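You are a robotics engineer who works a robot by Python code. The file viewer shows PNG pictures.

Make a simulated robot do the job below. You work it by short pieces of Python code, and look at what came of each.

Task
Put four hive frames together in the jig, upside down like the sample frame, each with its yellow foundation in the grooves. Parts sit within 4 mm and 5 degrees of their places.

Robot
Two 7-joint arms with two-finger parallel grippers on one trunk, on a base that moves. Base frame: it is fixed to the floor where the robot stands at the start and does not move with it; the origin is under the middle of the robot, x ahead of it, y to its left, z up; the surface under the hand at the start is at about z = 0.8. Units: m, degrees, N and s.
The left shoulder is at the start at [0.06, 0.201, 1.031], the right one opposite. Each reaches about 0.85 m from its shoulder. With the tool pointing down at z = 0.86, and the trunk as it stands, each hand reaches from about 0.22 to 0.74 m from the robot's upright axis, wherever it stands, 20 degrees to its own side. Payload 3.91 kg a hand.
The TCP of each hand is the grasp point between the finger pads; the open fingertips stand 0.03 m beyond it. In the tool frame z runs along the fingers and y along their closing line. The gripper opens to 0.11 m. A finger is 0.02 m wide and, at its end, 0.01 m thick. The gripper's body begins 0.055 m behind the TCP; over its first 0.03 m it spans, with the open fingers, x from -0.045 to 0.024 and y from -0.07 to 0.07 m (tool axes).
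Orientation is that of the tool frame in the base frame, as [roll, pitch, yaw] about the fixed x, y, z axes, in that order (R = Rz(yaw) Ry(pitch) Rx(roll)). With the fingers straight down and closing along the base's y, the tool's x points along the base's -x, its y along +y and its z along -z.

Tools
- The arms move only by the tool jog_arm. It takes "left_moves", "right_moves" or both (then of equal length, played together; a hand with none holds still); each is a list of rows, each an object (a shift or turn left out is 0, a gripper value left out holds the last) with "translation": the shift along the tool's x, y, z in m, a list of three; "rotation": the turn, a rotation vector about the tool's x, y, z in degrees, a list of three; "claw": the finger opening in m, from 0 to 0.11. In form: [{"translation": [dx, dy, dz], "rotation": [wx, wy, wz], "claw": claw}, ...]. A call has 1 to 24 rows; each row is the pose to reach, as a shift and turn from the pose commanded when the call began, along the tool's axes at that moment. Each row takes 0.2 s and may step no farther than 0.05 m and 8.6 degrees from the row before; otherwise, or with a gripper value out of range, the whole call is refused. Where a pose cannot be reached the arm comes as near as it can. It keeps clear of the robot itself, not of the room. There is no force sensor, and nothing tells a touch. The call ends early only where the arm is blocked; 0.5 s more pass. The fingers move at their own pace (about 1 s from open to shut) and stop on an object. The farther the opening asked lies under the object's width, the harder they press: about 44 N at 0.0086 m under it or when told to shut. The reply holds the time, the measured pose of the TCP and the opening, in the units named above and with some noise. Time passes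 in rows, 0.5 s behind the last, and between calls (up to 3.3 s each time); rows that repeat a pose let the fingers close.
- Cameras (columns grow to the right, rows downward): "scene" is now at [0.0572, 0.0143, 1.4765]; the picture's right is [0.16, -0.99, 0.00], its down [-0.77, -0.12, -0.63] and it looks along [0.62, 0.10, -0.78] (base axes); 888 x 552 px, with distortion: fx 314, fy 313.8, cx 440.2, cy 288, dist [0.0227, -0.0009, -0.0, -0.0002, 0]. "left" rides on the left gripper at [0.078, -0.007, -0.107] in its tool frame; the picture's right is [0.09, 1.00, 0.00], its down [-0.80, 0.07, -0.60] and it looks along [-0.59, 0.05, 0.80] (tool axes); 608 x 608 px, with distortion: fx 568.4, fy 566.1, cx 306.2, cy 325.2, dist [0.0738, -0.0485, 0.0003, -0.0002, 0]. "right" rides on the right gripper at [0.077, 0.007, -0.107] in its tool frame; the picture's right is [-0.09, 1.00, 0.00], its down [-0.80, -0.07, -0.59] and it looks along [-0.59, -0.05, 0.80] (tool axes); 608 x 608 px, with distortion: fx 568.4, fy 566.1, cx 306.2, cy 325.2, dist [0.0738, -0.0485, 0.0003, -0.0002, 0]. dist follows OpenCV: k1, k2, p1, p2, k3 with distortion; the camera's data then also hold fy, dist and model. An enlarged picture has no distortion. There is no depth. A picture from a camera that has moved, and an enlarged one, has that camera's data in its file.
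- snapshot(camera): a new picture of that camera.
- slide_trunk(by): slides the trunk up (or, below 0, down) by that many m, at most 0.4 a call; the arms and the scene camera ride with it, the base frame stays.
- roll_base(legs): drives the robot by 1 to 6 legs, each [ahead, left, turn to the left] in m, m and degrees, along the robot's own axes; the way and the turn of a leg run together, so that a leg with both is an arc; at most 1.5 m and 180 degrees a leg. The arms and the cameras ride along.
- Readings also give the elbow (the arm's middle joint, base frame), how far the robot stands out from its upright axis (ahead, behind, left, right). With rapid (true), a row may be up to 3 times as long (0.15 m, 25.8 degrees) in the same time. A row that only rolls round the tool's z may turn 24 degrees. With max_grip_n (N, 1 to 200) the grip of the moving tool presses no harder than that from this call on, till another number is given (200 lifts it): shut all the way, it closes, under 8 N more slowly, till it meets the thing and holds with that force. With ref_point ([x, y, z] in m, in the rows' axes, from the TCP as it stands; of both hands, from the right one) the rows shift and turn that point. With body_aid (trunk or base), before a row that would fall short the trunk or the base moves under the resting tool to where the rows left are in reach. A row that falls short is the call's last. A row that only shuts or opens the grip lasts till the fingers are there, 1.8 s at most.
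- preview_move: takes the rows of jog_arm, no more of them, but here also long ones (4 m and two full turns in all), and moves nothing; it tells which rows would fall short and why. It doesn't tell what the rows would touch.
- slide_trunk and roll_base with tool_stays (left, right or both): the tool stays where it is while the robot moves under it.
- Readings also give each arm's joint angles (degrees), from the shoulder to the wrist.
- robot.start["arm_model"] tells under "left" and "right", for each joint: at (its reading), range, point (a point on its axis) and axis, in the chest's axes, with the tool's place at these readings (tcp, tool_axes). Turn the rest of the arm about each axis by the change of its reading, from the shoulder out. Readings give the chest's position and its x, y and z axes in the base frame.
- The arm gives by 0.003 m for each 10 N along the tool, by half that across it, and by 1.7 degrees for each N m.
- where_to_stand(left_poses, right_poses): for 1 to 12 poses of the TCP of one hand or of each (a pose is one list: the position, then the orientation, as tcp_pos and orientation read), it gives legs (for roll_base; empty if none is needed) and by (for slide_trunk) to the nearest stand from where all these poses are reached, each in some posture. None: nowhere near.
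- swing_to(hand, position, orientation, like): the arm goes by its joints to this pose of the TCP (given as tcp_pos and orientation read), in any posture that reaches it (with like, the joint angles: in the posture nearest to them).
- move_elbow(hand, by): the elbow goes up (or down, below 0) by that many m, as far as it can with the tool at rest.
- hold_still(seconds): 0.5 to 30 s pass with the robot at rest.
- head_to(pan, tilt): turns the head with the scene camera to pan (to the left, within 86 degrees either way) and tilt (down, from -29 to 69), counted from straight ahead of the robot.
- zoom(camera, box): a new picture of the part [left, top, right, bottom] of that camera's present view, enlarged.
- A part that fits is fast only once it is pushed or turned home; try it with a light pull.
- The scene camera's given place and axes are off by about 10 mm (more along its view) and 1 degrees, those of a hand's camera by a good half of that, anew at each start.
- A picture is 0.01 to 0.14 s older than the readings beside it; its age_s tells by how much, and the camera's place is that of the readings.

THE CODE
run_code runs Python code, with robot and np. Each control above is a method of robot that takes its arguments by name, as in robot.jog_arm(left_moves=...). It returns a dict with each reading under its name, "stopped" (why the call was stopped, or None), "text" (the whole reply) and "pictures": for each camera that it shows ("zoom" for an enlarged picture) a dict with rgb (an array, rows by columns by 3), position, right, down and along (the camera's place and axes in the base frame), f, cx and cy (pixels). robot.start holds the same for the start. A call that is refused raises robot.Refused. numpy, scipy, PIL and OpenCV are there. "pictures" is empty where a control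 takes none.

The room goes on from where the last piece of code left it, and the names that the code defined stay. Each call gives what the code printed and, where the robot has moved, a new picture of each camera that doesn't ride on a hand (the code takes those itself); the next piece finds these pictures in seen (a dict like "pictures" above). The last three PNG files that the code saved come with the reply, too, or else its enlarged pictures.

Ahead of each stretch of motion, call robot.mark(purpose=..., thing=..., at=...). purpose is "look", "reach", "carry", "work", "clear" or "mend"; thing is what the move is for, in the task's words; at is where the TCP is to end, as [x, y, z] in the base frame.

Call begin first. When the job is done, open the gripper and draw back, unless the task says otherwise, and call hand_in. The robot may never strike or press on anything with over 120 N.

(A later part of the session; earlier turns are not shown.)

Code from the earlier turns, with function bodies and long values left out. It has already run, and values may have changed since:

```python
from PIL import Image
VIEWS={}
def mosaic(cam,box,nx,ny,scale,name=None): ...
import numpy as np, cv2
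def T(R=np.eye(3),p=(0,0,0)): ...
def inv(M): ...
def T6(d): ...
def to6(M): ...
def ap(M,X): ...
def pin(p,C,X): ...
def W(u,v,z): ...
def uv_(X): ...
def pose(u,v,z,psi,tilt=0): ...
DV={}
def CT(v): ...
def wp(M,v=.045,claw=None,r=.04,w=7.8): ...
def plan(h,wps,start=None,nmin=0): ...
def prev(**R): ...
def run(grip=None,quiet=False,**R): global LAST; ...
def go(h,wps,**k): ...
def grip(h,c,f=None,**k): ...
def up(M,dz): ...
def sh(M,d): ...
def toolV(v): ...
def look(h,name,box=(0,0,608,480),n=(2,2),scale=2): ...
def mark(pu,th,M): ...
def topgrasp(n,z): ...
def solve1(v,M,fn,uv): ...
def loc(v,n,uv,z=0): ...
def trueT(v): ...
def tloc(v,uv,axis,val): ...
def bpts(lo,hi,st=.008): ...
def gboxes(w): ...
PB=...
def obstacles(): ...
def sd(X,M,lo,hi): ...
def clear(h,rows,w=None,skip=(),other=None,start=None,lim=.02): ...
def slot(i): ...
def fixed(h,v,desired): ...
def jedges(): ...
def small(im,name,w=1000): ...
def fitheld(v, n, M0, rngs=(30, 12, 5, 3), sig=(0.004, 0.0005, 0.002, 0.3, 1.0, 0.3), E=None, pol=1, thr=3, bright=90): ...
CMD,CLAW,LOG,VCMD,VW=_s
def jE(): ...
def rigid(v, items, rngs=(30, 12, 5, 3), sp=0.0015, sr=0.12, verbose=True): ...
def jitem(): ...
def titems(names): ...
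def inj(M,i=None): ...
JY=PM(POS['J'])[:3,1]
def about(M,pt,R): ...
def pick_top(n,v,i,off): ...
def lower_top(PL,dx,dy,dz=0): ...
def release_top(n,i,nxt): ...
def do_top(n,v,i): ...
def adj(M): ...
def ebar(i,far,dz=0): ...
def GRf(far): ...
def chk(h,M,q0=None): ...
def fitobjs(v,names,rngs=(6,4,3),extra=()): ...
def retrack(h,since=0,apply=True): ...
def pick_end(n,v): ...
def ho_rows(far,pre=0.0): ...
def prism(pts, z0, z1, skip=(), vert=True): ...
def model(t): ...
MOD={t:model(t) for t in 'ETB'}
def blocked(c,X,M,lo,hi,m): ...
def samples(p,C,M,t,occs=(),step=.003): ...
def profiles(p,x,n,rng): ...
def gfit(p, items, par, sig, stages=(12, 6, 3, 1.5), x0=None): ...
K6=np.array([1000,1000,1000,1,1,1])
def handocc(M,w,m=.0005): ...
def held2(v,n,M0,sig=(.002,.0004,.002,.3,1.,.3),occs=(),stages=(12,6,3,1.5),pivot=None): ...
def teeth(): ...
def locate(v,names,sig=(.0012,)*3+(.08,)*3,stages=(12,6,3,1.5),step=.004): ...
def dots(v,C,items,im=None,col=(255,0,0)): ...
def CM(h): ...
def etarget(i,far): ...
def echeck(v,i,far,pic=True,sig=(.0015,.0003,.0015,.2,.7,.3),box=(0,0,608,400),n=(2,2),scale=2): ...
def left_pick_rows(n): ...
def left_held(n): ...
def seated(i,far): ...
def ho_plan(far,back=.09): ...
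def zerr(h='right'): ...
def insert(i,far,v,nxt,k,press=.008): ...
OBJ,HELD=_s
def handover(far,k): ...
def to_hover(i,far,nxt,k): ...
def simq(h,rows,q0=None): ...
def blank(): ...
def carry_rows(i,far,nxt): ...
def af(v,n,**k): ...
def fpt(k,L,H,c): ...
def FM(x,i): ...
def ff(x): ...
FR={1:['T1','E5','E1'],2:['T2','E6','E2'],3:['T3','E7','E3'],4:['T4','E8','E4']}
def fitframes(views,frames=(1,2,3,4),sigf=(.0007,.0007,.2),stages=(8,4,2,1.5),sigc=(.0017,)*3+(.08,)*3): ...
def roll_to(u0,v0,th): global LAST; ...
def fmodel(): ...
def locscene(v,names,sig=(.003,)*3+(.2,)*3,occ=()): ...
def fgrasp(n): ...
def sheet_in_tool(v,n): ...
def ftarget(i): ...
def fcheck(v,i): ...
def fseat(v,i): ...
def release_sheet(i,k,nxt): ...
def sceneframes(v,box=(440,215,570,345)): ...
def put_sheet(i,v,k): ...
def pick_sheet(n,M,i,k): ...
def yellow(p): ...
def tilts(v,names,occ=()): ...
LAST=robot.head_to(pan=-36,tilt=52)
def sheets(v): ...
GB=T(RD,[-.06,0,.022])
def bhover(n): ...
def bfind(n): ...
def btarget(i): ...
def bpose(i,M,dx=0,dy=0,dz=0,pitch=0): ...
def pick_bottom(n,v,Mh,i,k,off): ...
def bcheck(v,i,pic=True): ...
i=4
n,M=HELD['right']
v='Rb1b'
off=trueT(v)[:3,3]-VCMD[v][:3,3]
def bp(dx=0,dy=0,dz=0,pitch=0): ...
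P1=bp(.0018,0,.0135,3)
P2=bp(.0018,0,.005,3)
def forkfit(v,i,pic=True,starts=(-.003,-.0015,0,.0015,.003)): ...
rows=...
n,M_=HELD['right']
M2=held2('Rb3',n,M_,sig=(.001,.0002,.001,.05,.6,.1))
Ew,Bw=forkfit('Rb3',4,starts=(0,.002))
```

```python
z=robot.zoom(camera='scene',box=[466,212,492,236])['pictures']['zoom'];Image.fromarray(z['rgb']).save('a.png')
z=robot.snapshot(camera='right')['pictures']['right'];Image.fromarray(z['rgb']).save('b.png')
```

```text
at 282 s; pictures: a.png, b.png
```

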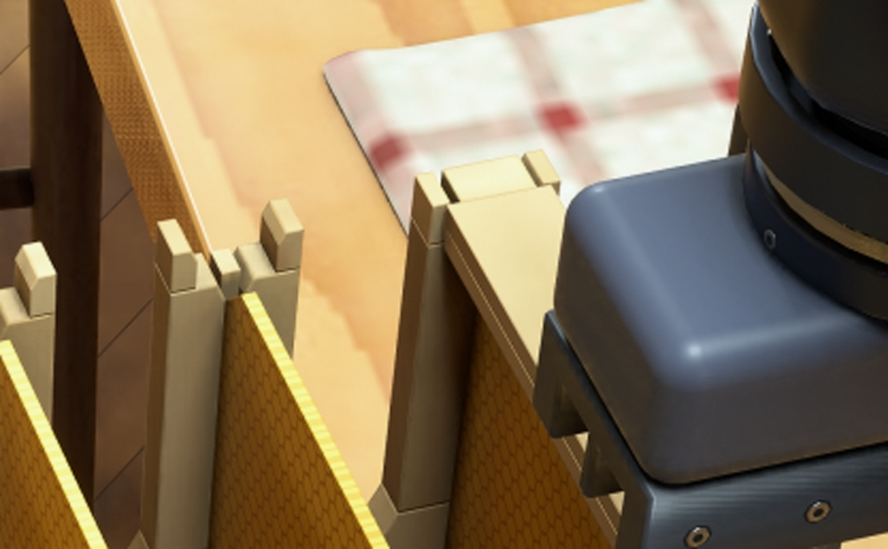

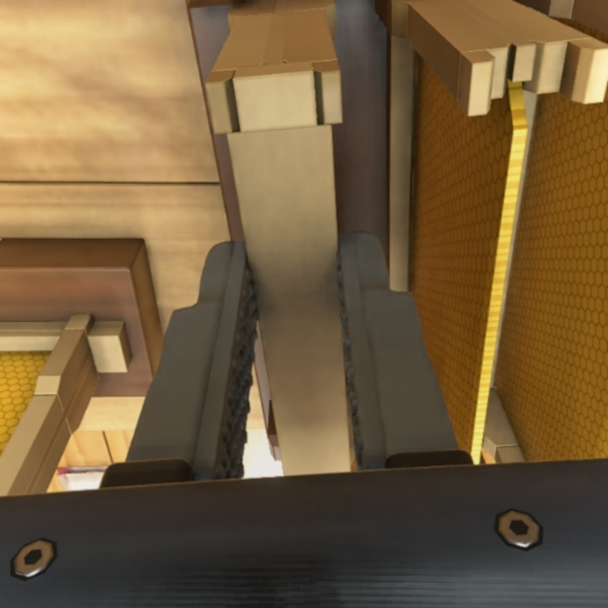

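```python
def toBottom(n,w=.036):
    H=bhover(n);ug,vg,_=uv_(H[:3,3]);S=CMD['right']
    rows=plan('right',[wp(up(S,.02),v=.025,r=.005),wp(up(S,.06),r=.03),wp(pose(ug*.6+.25,-.13,1.035,62),r=.05),wp(up(H,.07),r=.05),wp(H,v=.03)])
    return rows
mark('work','bottom bar 4',bpose(4,M))
run(right=[(bp(-.0002,0,-.002,-.5),None),(bp(0,0,-.004,-.8),None),(bp(0,0,-.004,-.8),None),(bp(0,0,-.0005,-.1),None)],quiet=True);print(zerr(),LAST['right_orientation'])
OBJ['B4']=btarget(4);FR[4].append('B4');HELD['right']=None
rows=toBottom('B3');c=clear('right',rows,w=.036,lim=.02);print(len(rows),c);t=prev(right=rows);print(t[:300]);blank()
```

```text
0.0016283179044607188 [-179.9, -0.3, -168.0]
16 {'hand-B4': (4.6, 1), 'hand-F3': (15.4, 1)}
every row is in reach
at 283 s; pictures: scene, a.png
```

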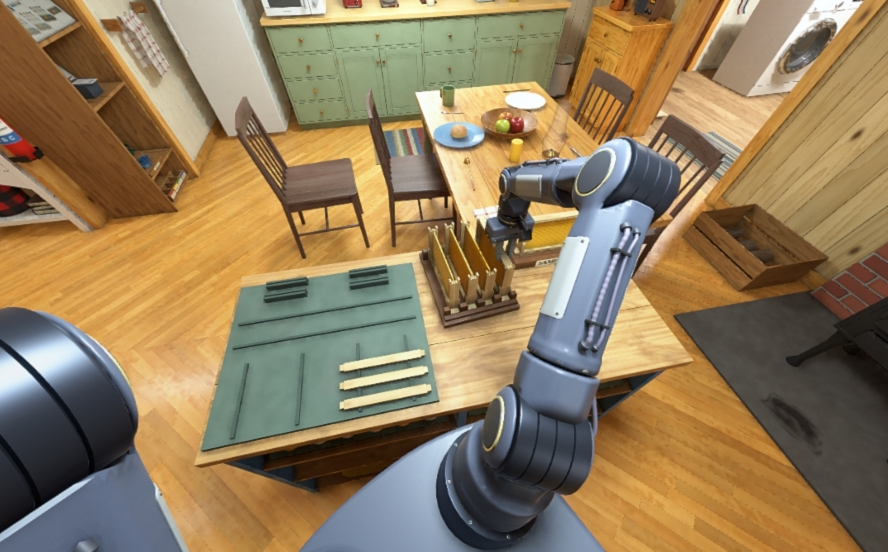

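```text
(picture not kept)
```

```python
mark('clear','bottom bar 4',up(CMD['right'],.06));grip('right',.036,quiet=True)
mark('reach','bottom bar 3',OBJ['B3']@GB)
run(right=rows,quiet=True);print(LAST['stopped'],LAST['right_width'])
v,Mh=bfind('B3')
mosaic('scene',[412,210,525,332],2,2,6,'S14');Image.fromarray(VIEWS['S14']['rgb']).save('b.png')
im=dots(v,CT(v),[(trueT(v)@Mh,'B')]);Image.fromarray(im).save('a.png')
```

```text
None 0.0358
RB3 cam-cmd [-0.83  2.    1.33] [ 0.13  0.16 -0.16]
RB3 dv [ 0.68 -0.42 -0.78  0.01  0.04 -0.06] sd [0.24 0.25 0.16] n 155 q0.94 true-cmd [-1.66  1.26  1.7 ] [ 0.13  0.17 -0.22]
RB3 held B3 [ 0.01  0.01 -0.02  0.   -0.    0.02] sd [0.08 0.06 0.19 0.03 0.03 0.05] n 70 q0.96
[ 1.12 -1.53 51.69 -0.13 -0.17  0.25]
at 287 s; pictures: scene, b.png, a.png
```

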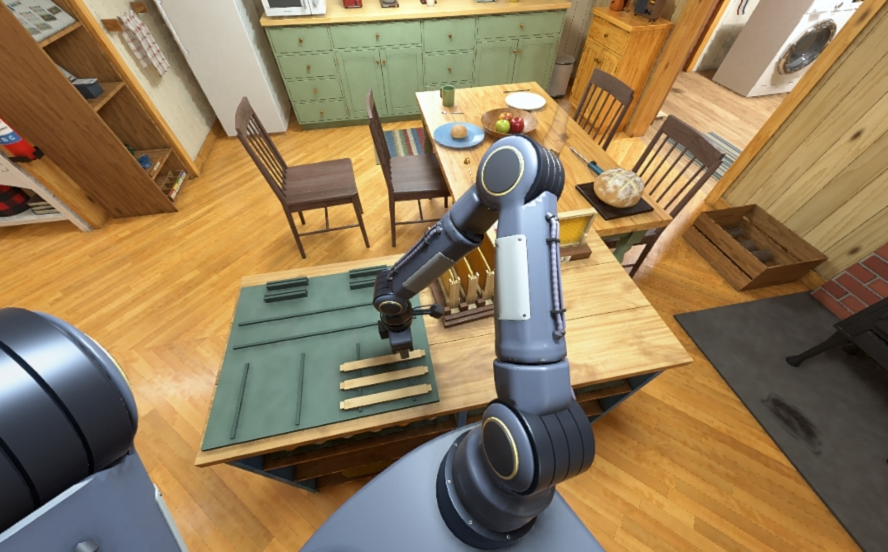

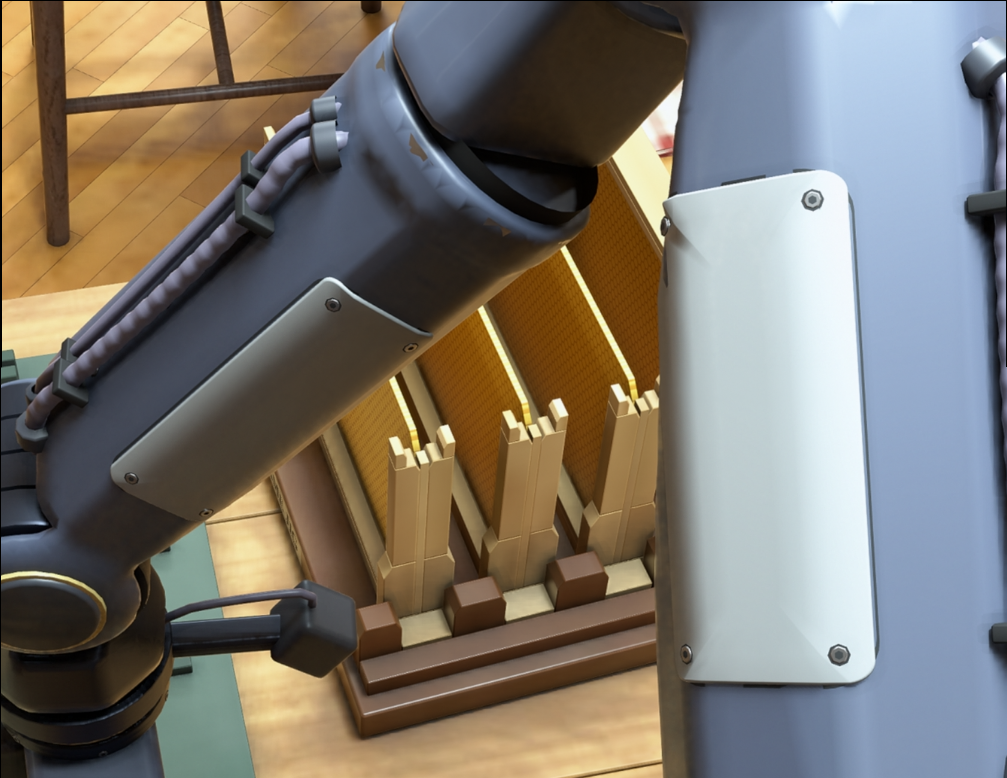

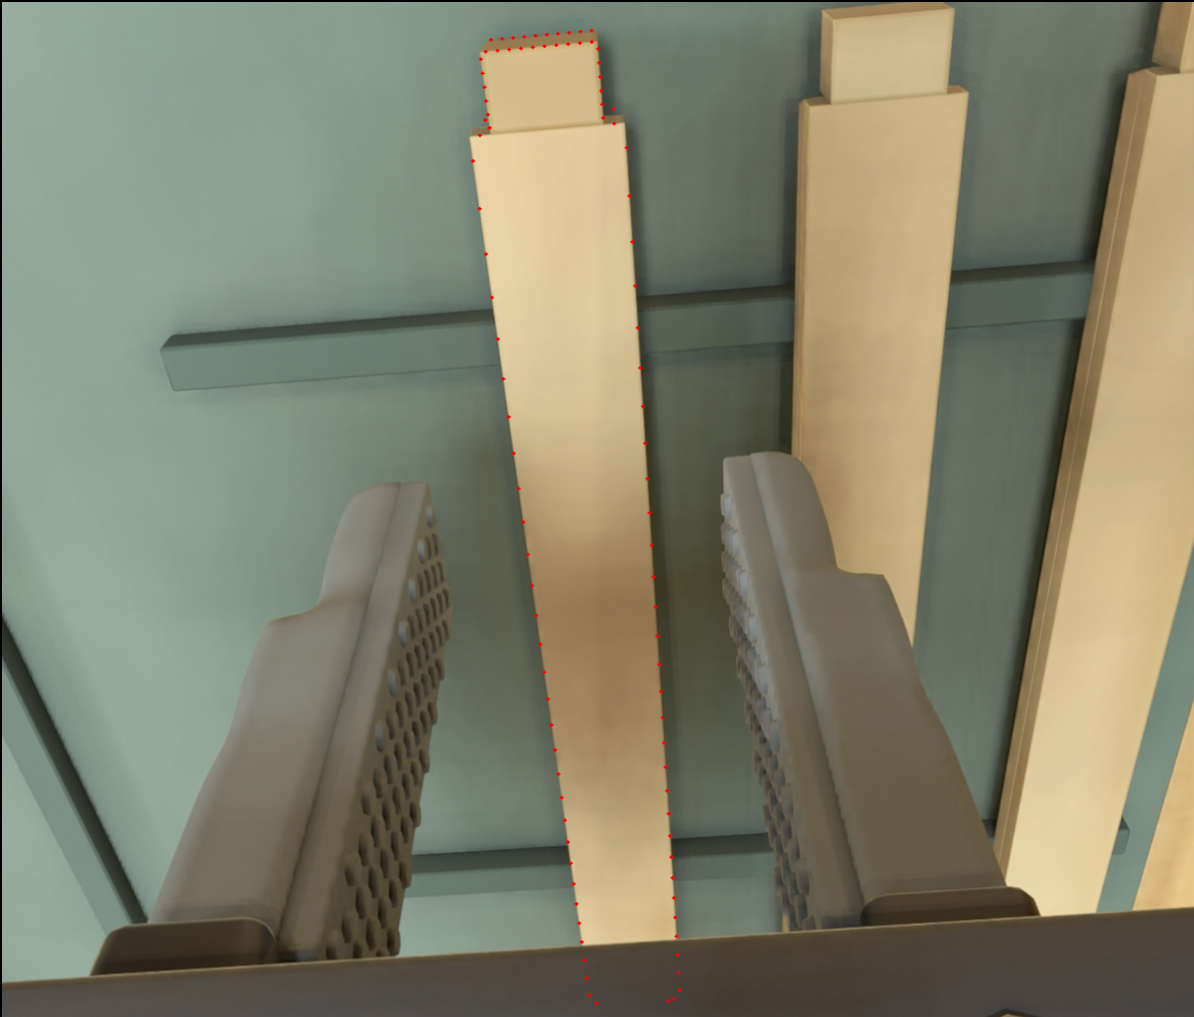

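```python
pick_bottom('B3',v,Mh,3,3,W(-.0007,-.0022,0));print(LAST['stopped'],LAST['right_width'])
fk_,bs=bcheck('Rc1',3,pic=False);Ew,Bw=forkfit('Rc1',3,starts=(0,.002))
print('bar in fork frame',np.round(ap(inv(Ew),ap(Bw,[[-.0996,0,-.01],[.0996,0,-.01]]))*1000,2))
mosaic('scene',[412,210,525,332],2,2,6,'S15');Image.fromarray(VIEWS['S15']['rgb']).save('b.png')
```

```text
RB3g cam-cmd [-0.72  0.1   2.86] [-0.02  0.19 -0.18]
RB3g held B3 [-1.44 -0.09 -0.42  0.   -0.04 -0.19] sd [0.12 0.05 0.41 0.05 0.22 0.05] n 52 q0.80
16 {'B3-E3': (4.5, 16), 'B3-F4': (12.0, 16), 'B3-mat': (12.2, 1), 'hand-mat': (13.8, 1), 'B3-E7': (15.4, 16), 'hand-F4': (16.8, 16), 'hand-B2': (17.5, 1)}
right t 294.1 uvz [ 0.6767 -0.33    1.    ] err [-1.9 -0.2  1.3] [ 0.   0.1 -0.1] w 0.0208 [41.7, 32.1, 14.3, 84.1, -30.1, 54.6, 4.3]
None 0.0208
Rc1 cam-cmd [-1.54 -0.53  1.26] [ 0.05  0.04 -0.13]
Rc1 held B3 [ 0.02  0.02 -0.01 -0.   -0.06 -0.02] sd [0.13 0.05 0.43 0.05 0.22 0.07] n 42 q0.79
Rc1 dv [-2.11  0.37  1.65  0.18  0.06  0.12] sd [0.1  0.15 0.09] n 251 q0.66 true-cmd [-0.54 -2.5  -0.05] [-0.09  0.21 -0.07]
fork inner face [-100.22   -0.1   121.19] 75 0.83 shoulders [[-97.06, -0.3, 131.06], [101.89, 0.01, 140.99]] roll 0.09
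0 98 98 0.81 [-100.34   -0.04  121.95] [0.33 0.03 0.08]
0.002 98 98 0.8 [-100.34   -0.03  121.95] [0.32 0.03 0.07]
bar in fork frame [[130.1    0.27   3.29]
 [139.66   0.51 202.26]]
at 294 s; pictures: scene, a.png, b.png
```

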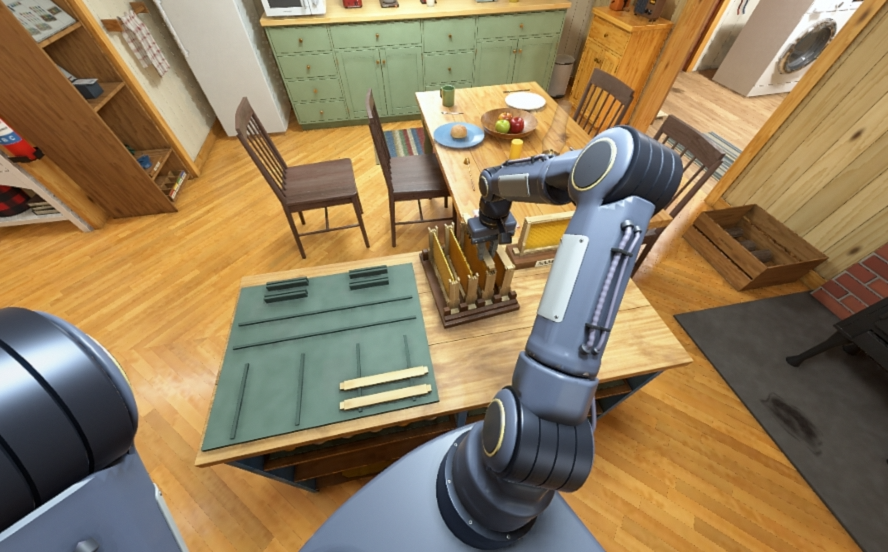

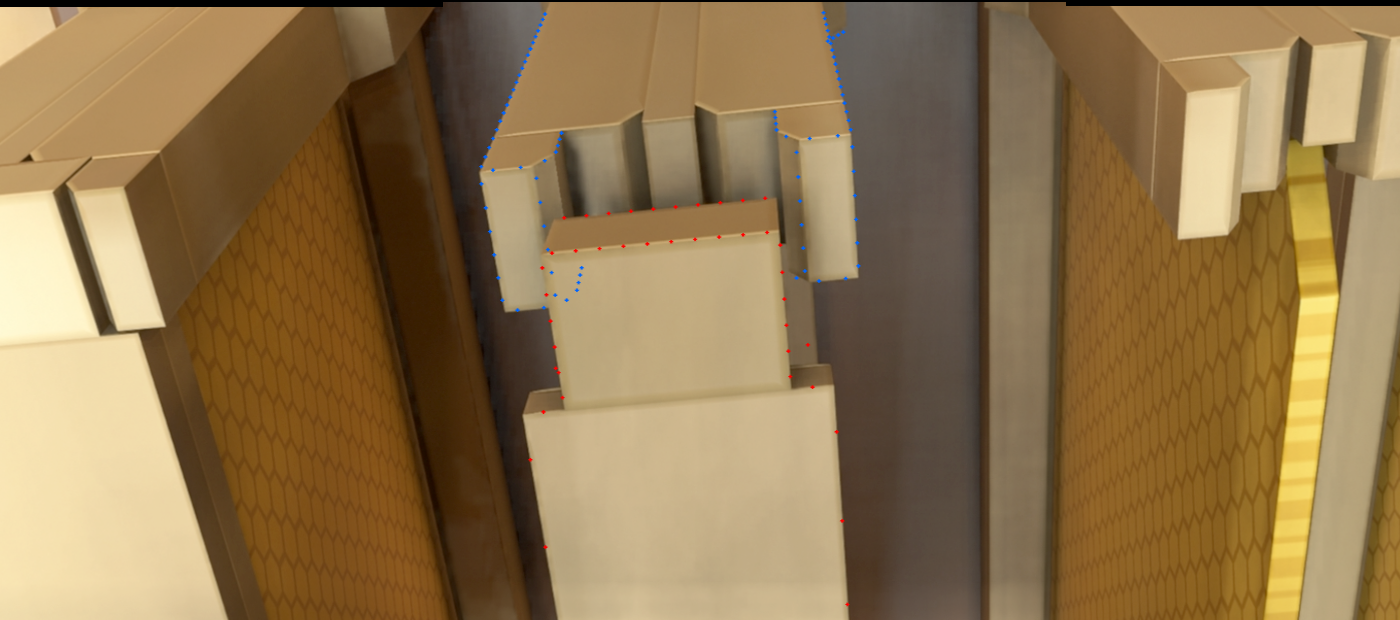

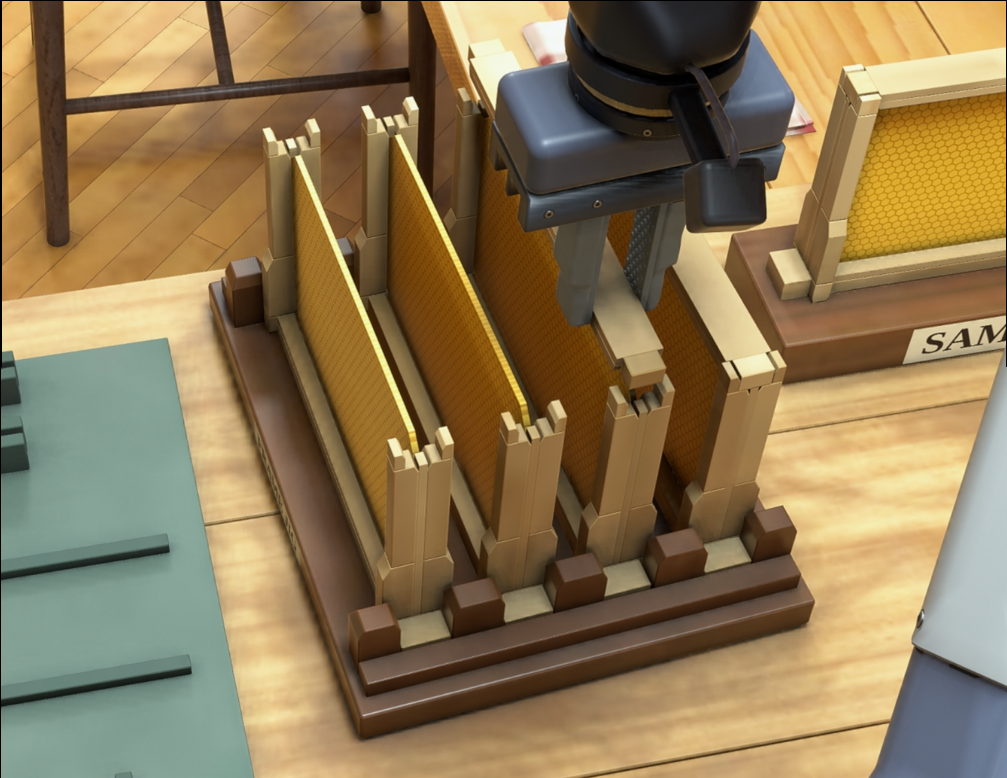

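```python
def seat_rows(xs=-.0011):
    return [(bp(.002,0,.0115,3),None),(bp(.0015,0,.008,3),None),(bp(.0008,0,.0055,3),None),(bp(xs+.0002,0,.005,2.8),None),(bp(xs,0,.0045,2.2),None),(bp(xs,0,.004,1.4),None),(bp(xs,0,.003,.6),None),(bp(xs+.0003,0,.0015,.1),None),(bp(-.0004,0,-.0003,-.1),None)]
def after_seat(v,s,i):
    print(zerr(),LAST['right_orientation'],LAST['stopped'])
    look('right',v,n=(3,2),scale=3,box=(0,0,608,400));n,M_=HELD['right'];M2=held2(v,n,M_,sig=(.001,.0002,.001,.05,.6,.1));HELD['right']=(n,M2)
    DV[v]=np.zeros(6);Ew,Bw=forkfit(v,i,starts=(0,.002))
    print('bar in fork frame',np.round(ap(inv(Ew),ap(Bw,[[-.0996,0,-.01],[.0996,0,-.01]]))*1000,2))
    mosaic('scene',[412,210,525,332],2,2,6,s);Image.fromarray(VIEWS[s]['rgb']).save('b.png')
i=3;n,M=HELD['right'];v='Rc1';off=trueT(v)[:3,3]-VCMD[v][:3,3]
rows=seat_rows();print(np.round(to6(inv(CMD['right'])@rows[0][0])*K6,2))
mark('carry','bottom bar 3',bpose(i,M));run(right=rows,quiet=True)
after_seat('Rc2','S16',3)
z=robot.zoom(camera='scene',box=[456,213,482,237])['pictures']['zoom'];Image.fromarray(z['rgb']).save('c.png')
```

```text
[0.8  0.29 3.43 0.   0.06 0.02]
0.0016593493726890785 [-180.0, -0.1, -168.0] None
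Rc2 cam-cmd [-2.25 -0.6   2.57] [-0.13 -0.08  0.13]
Rc2 held B3 [ 0.09  0.02 -0.13 -0.   -0.2  -0.01] sd [0.16 0.05 0.43 0.05 0.38 0.07] n 43 q0.81
0 76 76 0.82 [-101.71    2.01  123.7 ] [0.32 0.05 0.08]
0.002 78 78 0.78 [-101.68    1.99  123.63] [0.31 0.05 0.08]
bar in fork frame [[115.63  -0.21   0.17]
 [115.41   0.45 199.37]]
at 297 s; pictures: scene, a.png, b.png, c.png
```

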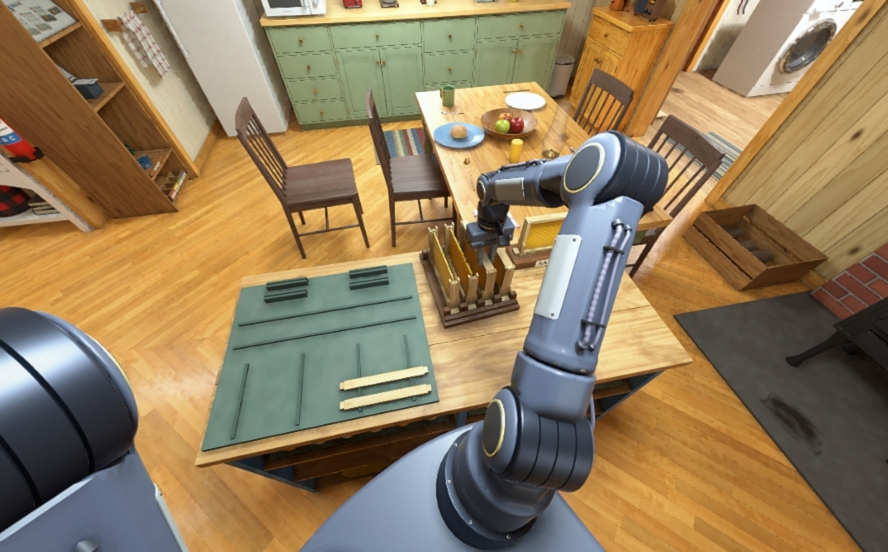

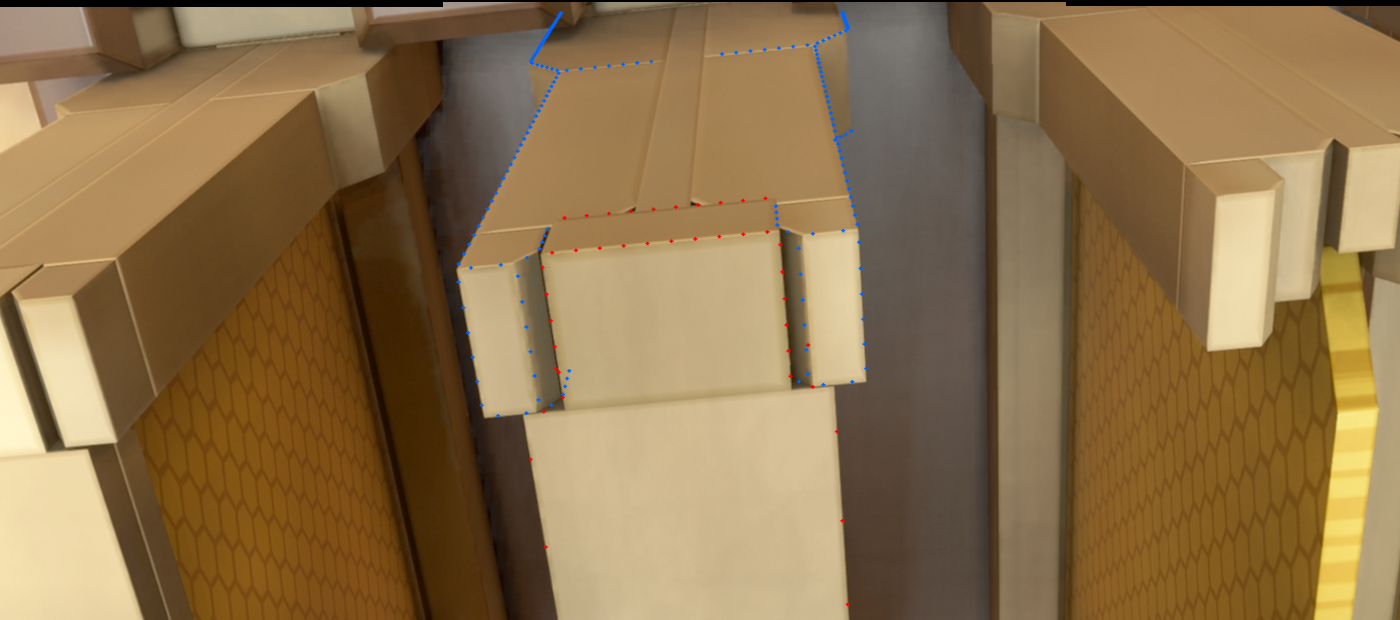

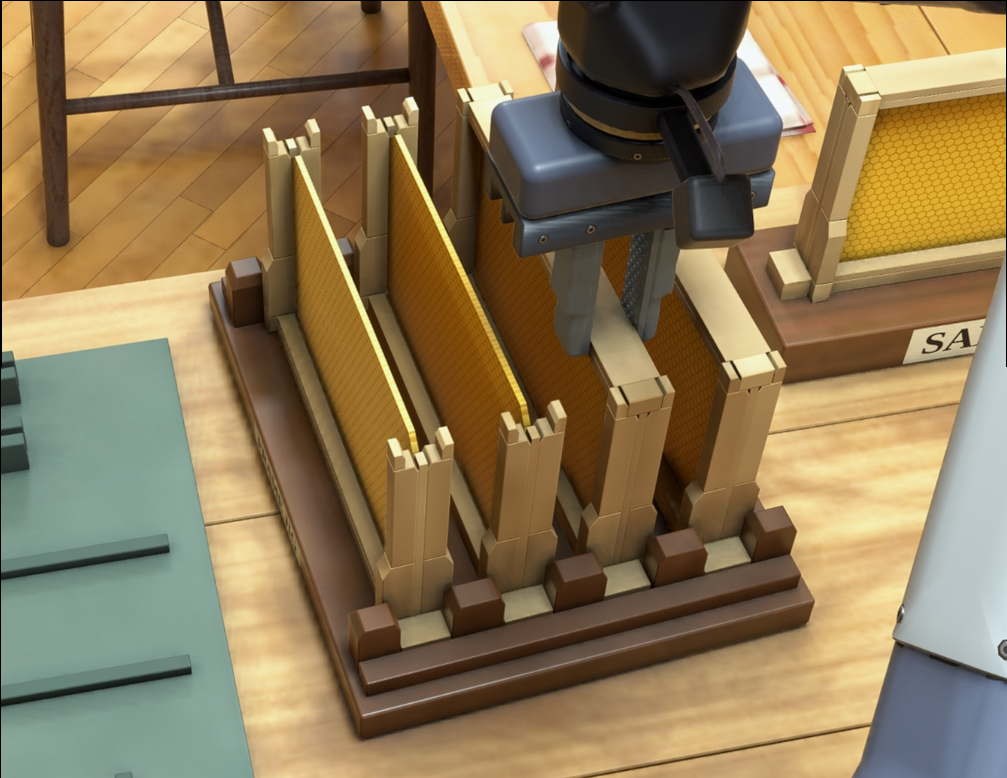

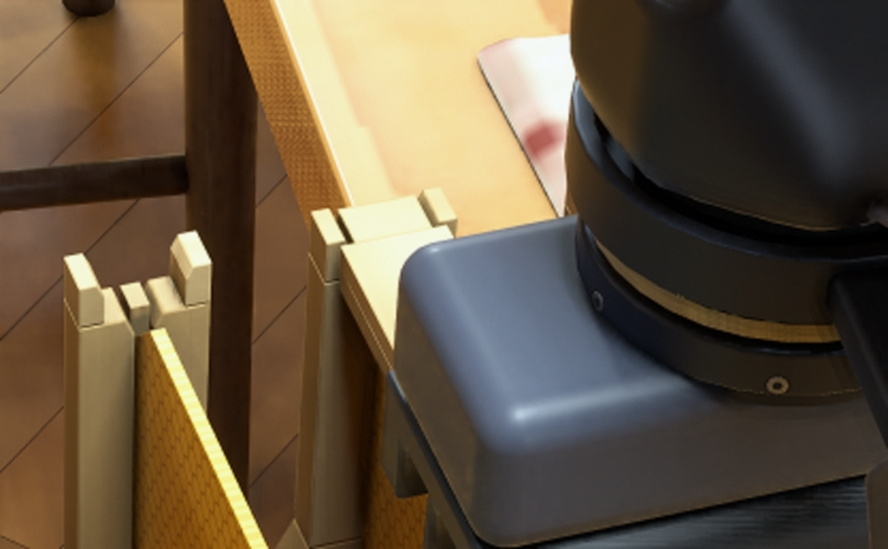

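```python
def finish_bottom(i,nxt=None,rows_fn=None):
    n=HELD['right'][0]
    mark('work','bottom bar %d'%i,bpose(i,M))
    run(right=[(bp(-.0002,0,-.002,-.5),None),(bp(0,0,-.004,-.8),None),(bp(0,0,-.004,-.8),None),(bp(0,0,-.0005,-.1),None)],quiet=True);print(zerr(),LAST['right_orientation'],LAST['stopped'])
    OBJ[n]=btarget(i);FR[i].append(n);HELD['right']=None
    rows=toBottom(nxt) if nxt else rows_fn();c=clear('right',rows,w=.036,lim=.02);print(len(rows),c)
    assert all(x[0]>4 if x[1]<=2 else x[0]>12 for x in c.values());t=prev(right=rows);assert 'every row' in t,t
    mark('clear','bottom bar %d'%i,up(CMD['right'],.06) if nxt else rows[-1][0]);grip('right',.036,quiet=True)
    if nxt: mark('reach','bottom bar %d'%(i-1),OBJ[nxt]@GB)
    run(right=rows,quiet=True);print(LAST['stopped'],LAST['right_width'])
finish_bottom(3,'B2')
v,Mh=bfind('B2')
im=dots(v,CT(v),[(trueT(v)@Mh,'B')]);Image.fromarray(im).save('a.png')
```

```text
0.0013593493726891115 [-180.0, -0.1, -168.1] None
16 {'hand-B3': (4.5, 1), 'hand-F4': (14.9, 1), 'hand-B4': (16.1, 1), 'hand-F1': (19.2, 1)}
None 0.036
RB2 cam-cmd [-1.85 -0.47  0.15] [ 0.04 -0.08  0.16]
RB2 dv [-0.49 -0.11  0.07  0.    0.01 -0.02] sd [0.26 0.27 0.23] n 105 q0.94 true-cmd [-1.4  -0.57  0.02] [ 0.04 -0.08  0.13]
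RB2 held B2 [-0.01  0.01 -0.01  0.   -0.    0.01] sd [0.08 0.06 0.19 0.03 0.03 0.05] n 70 q0.95
[-0.51 -1.35 50.01 -0.04  0.08 -0.12]
at 303 s; pictures: scene, a.png
```

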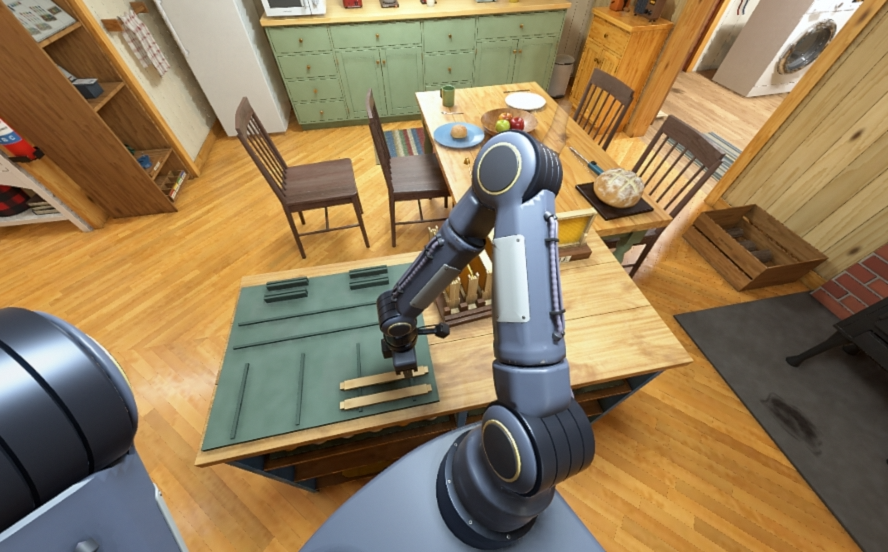

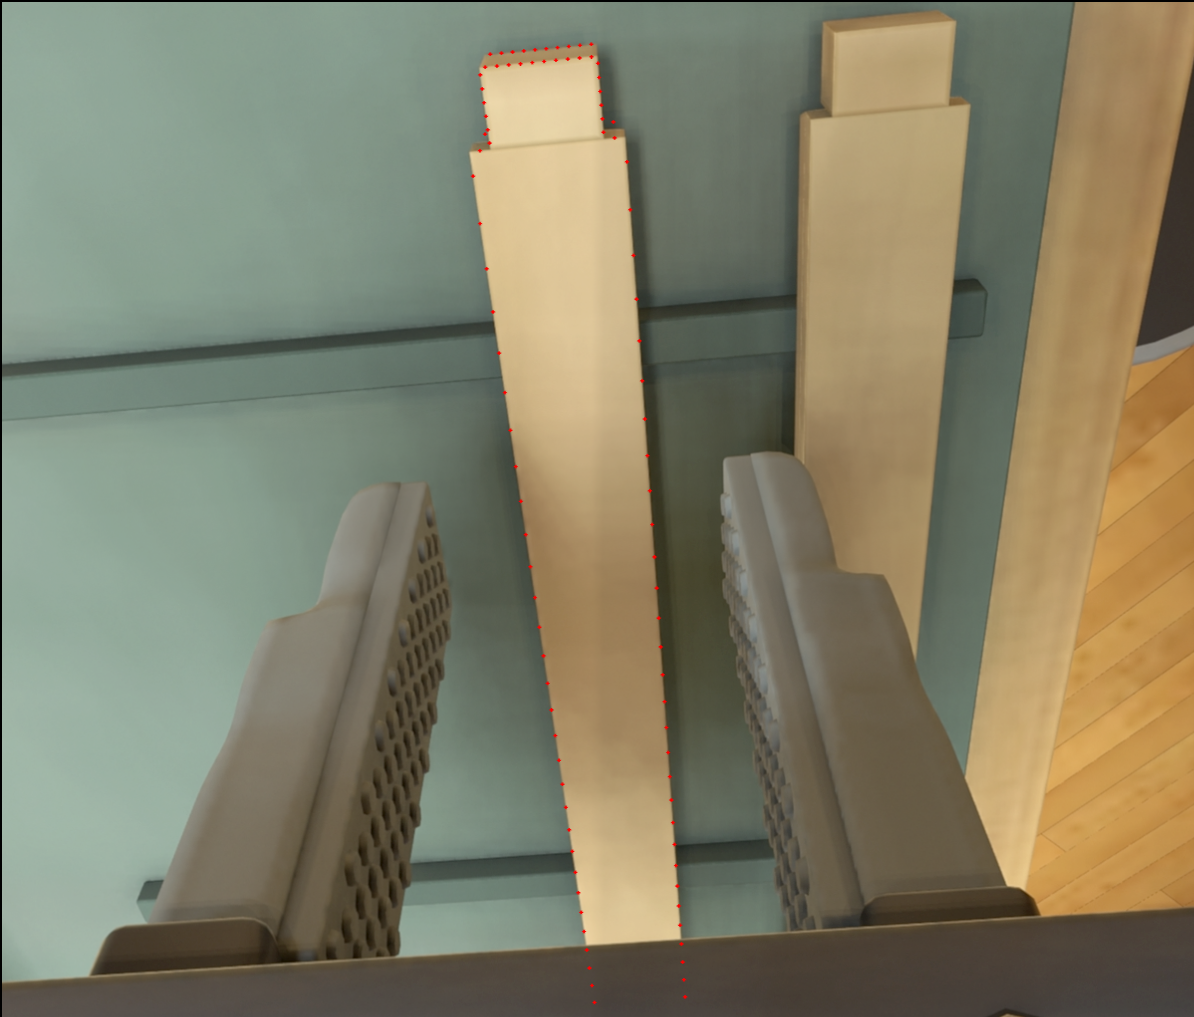

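```python
pick_bottom('B2',v,Mh,2,2,W(-.0006,-.0024,0));print(LAST['stopped'],LAST['right_width'])
fk_,bs=bcheck('Rd1',2,pic=False);Ew,Bw=forkfit('Rd1',2,starts=(0,.002))
print('bar in fork frame',np.round(ap(inv(Ew),ap(Bw,[[-.0996,0,-.01],[.0996,0,-.01]]))*1000,2))
mosaic('scene',[412,210,525,332],2,2,6,'S17');Image.fromarray(VIEWS['S17']['rgb']).save('b.png')
```

```text
RB2g cam-cmd [-2.2  -1.32  1.59] [ 0.01 -0.19  0.17]
RB2g held B2 [-1.41 -0.07  0.09  0.    0.02 -0.26] sd [0.12 0.05 0.41 0.05 0.22 0.05] n 52 q0.77
16 {'B2-E2': (4.5, 16), 'B2-F1': (12.0, 16), 'B2-mat': (13.3, 1), 'B2-E6': (15.4, 16), 'hand-mat': (15.5, 1), 'hand-F1': (17.2, 16), 'hand-B1': (17.8, 1)}
right t 308.9 uvz [ 0.6732 -0.2801  1.0003] err [-0.1 -1.2  1.1] [-0.1 -0.1 -0.1] w 0.0208 [36.1, 32.2, 14.4, 87.1, -32.0, 53.9, 12.1]
None 0.0208
Rd1 cam-cmd [-0.37 -0.94  1.59] [-0.12 -0.01  0.09]
Rd1 held B2 [ 0.1   0.02 -0.23 -0.   -0.02 -0.01] sd [0.13 0.05 0.42 0.05 0.22 0.07] n 43 q0.82
Rd1 dv [-2.35  0.74  1.4   0.16  0.06 -0.04] sd [0.11 0.16 0.1 ] n 224 q0.53 true-cmd [ 0.78 -3.17  0.73] [-0.16  0.15  0.02]
fork inner face [-99.98   0.48 121.31] 66 0.68 shoulders [[-95.97, -0.77, 132.03], [102.98, -0.83, 142.02]] roll 0.16
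0 96 96 0.78 [-100.22    0.51  123.11] [0.34 0.04 0.07]
0.002 97 97 0.81 [-100.22    0.5   123.07] [0.33 0.03 0.07]
bar in fork frame [[129.96   1.27   4.26]
 [139.49   1.53 203.23]]
at 309 s; pictures: scene, a.png, b.png
```

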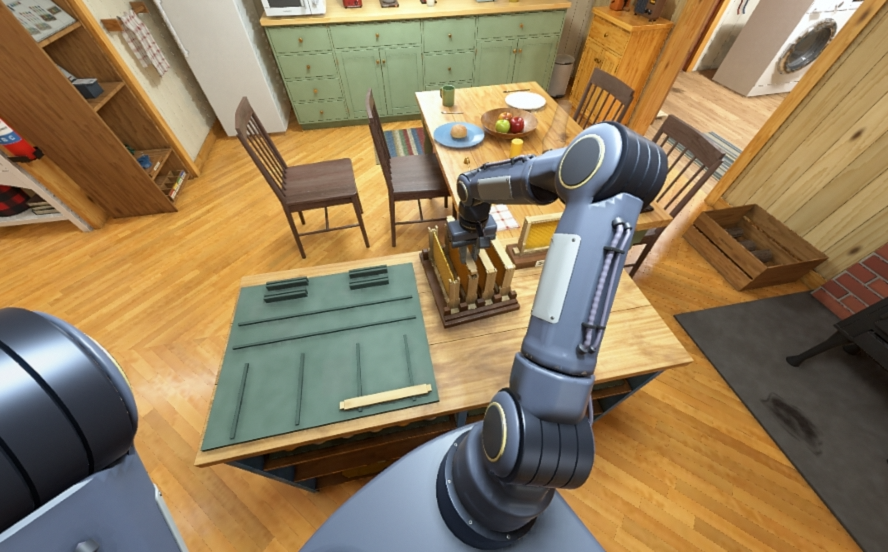

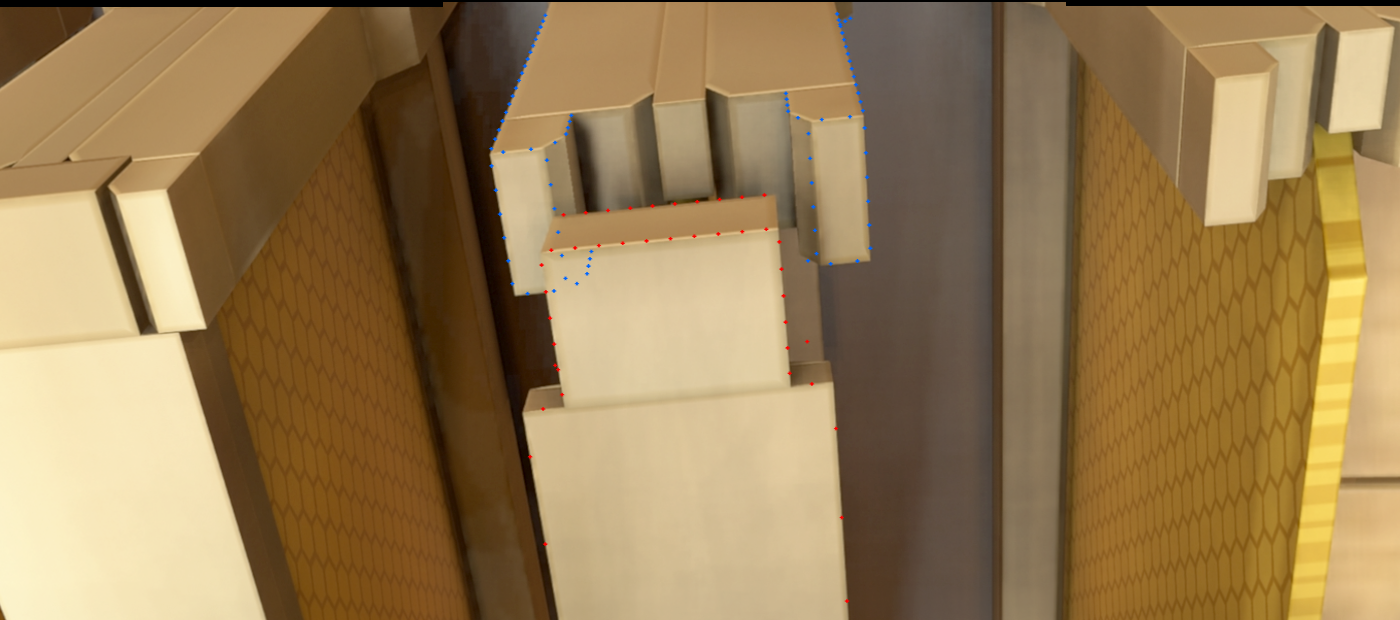

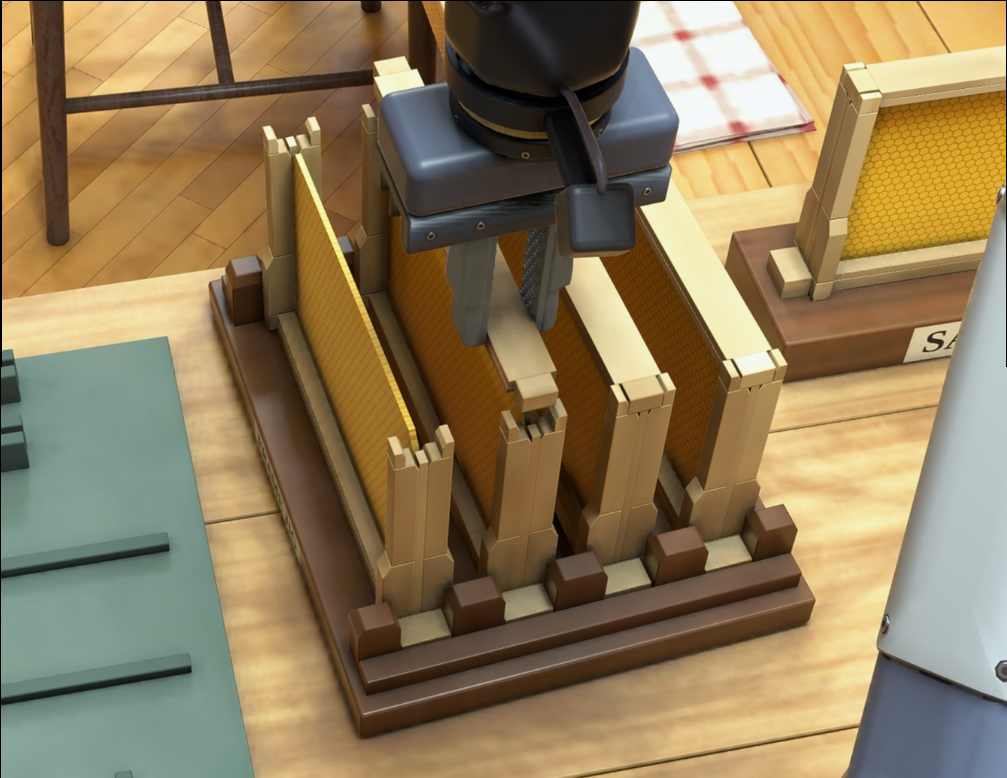

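```python
i=2;n,M=HELD['right'];v='Rd1';off=trueT(v)[:3,3]-VCMD[v][:3,3];off[2]=0;off=off-JY*.0003
rows=[(bp(.0025,0,.0135,3),None)]+seat_rows(-.0007);print(np.round(to6(inv(CMD['right'])@rows[0][0])*K6,2))
mark('carry','bottom bar 2',bpose(i,M));run(right=rows,quiet=True)
after_seat('Rd2','S18',2)
z=robot.zoom(camera='scene',box=[444,215,470,239])['pictures']['zoom'];Image.fromarray(z['rgb']).save('c.png')
```

```text
[1.29 1.16 1.65 0.   0.02 0.01]
0.002003680708680622 [-179.9, 0.3, -168.2] None
Rd2 cam-cmd [-0.66  0.05  2.99] [ 0.21 -0.37  0.02]
Rd2 held B2 [-0.08  0.02 -0.08 -0.   -0.09 -0.01] sd [0.16 0.05 0.43 0.05 0.38 0.07] n 44 q0.77
0 78 78 0.51 [-101.33   -1.96  124.59] [0.34 0.06 0.1 ]
0.002 79 79 0.42 [-101.39   -1.95  125.06] [0.32 0.06 0.1 ]
bar in fork frame [[114.43  -5.51   0.56]
 [115.59  -5.46 199.76]]
at 311 s; pictures: scene, a.png, b.png, c.png
```

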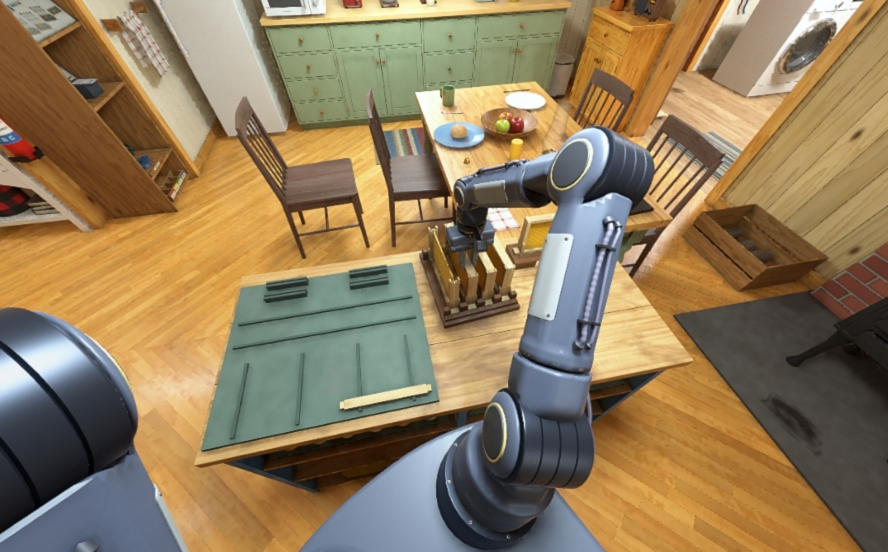

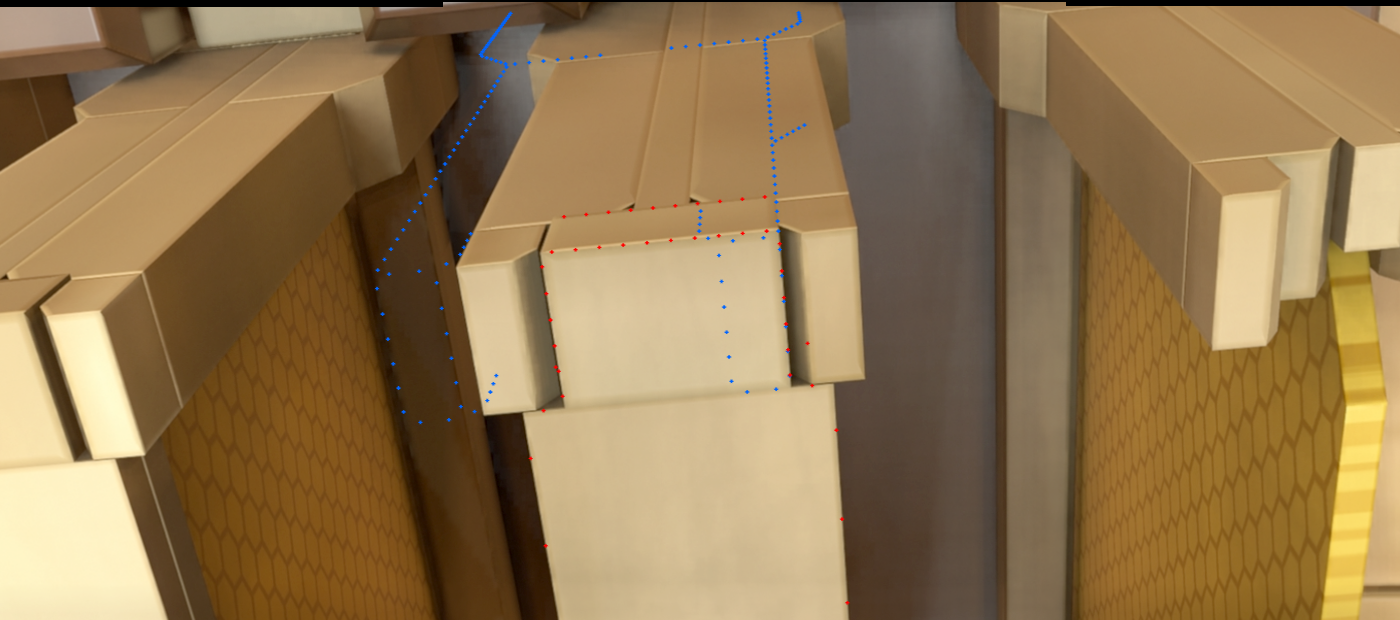

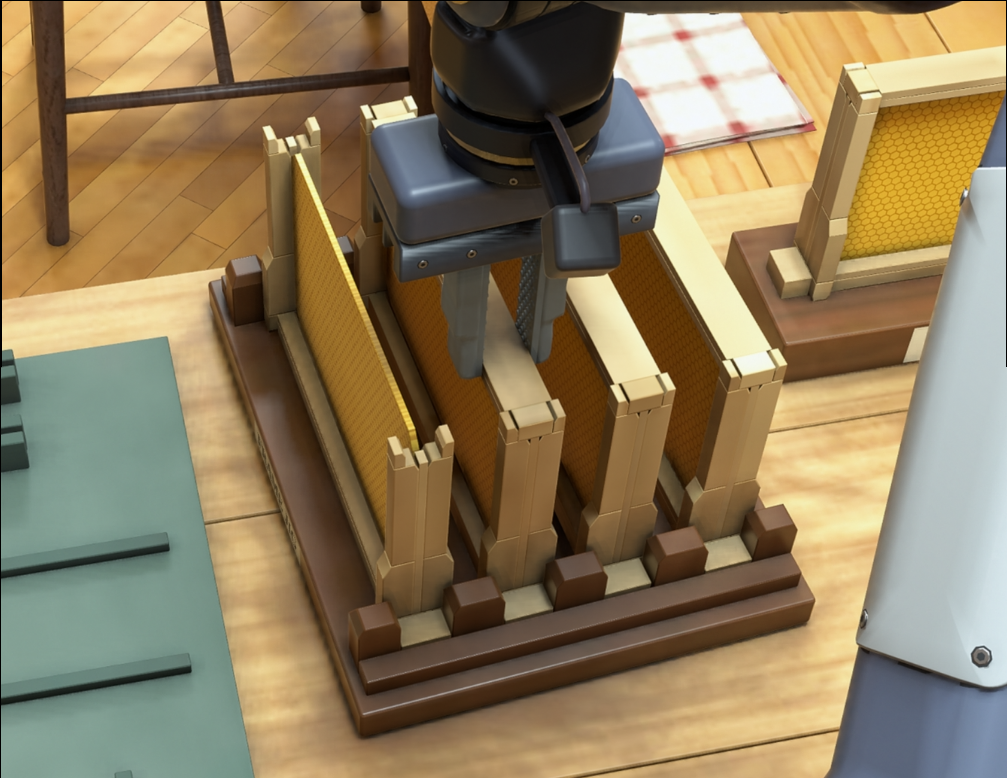

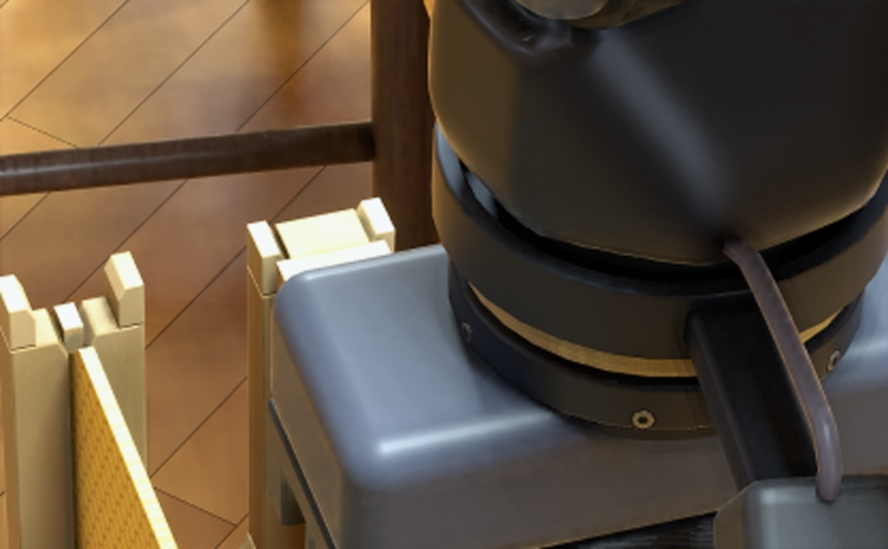

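```python
finish_bottom(2,'B1')
v,Mh=bfind('B1')
im=dots(v,CT(v),[(trueT(v)@Mh,'B')]);Image.fromarray(im).save('a.png')
```

```text
0.002103680708680611 [-179.9, -0.2, -168.2] None
16 {'hand-B2': (3.4, 1), 'hand-F1': (14.0, 1), 'hand-B3': (15.1, 1)}
Traceback (most recent call last):
  File "code113", line 1, in <module>
    finish_bottom(2,'B1')
    ~~~~~~~~~~~~~^^^^^^^^
  File "code110", line 7, in finish_bottom
    assert all(x[0]>4 if x[1]<=2 else x[0]>12 for x in c.values());t=prev(right=rows);assert 'every row' in t,t
           ~~~^^^^^^^^^^^^^^^^^^^^^^^^^^^^^^^^^^^^^^^^^^^^^^^^^^^^
AssertionError
at 312 s; pictures: scene
```

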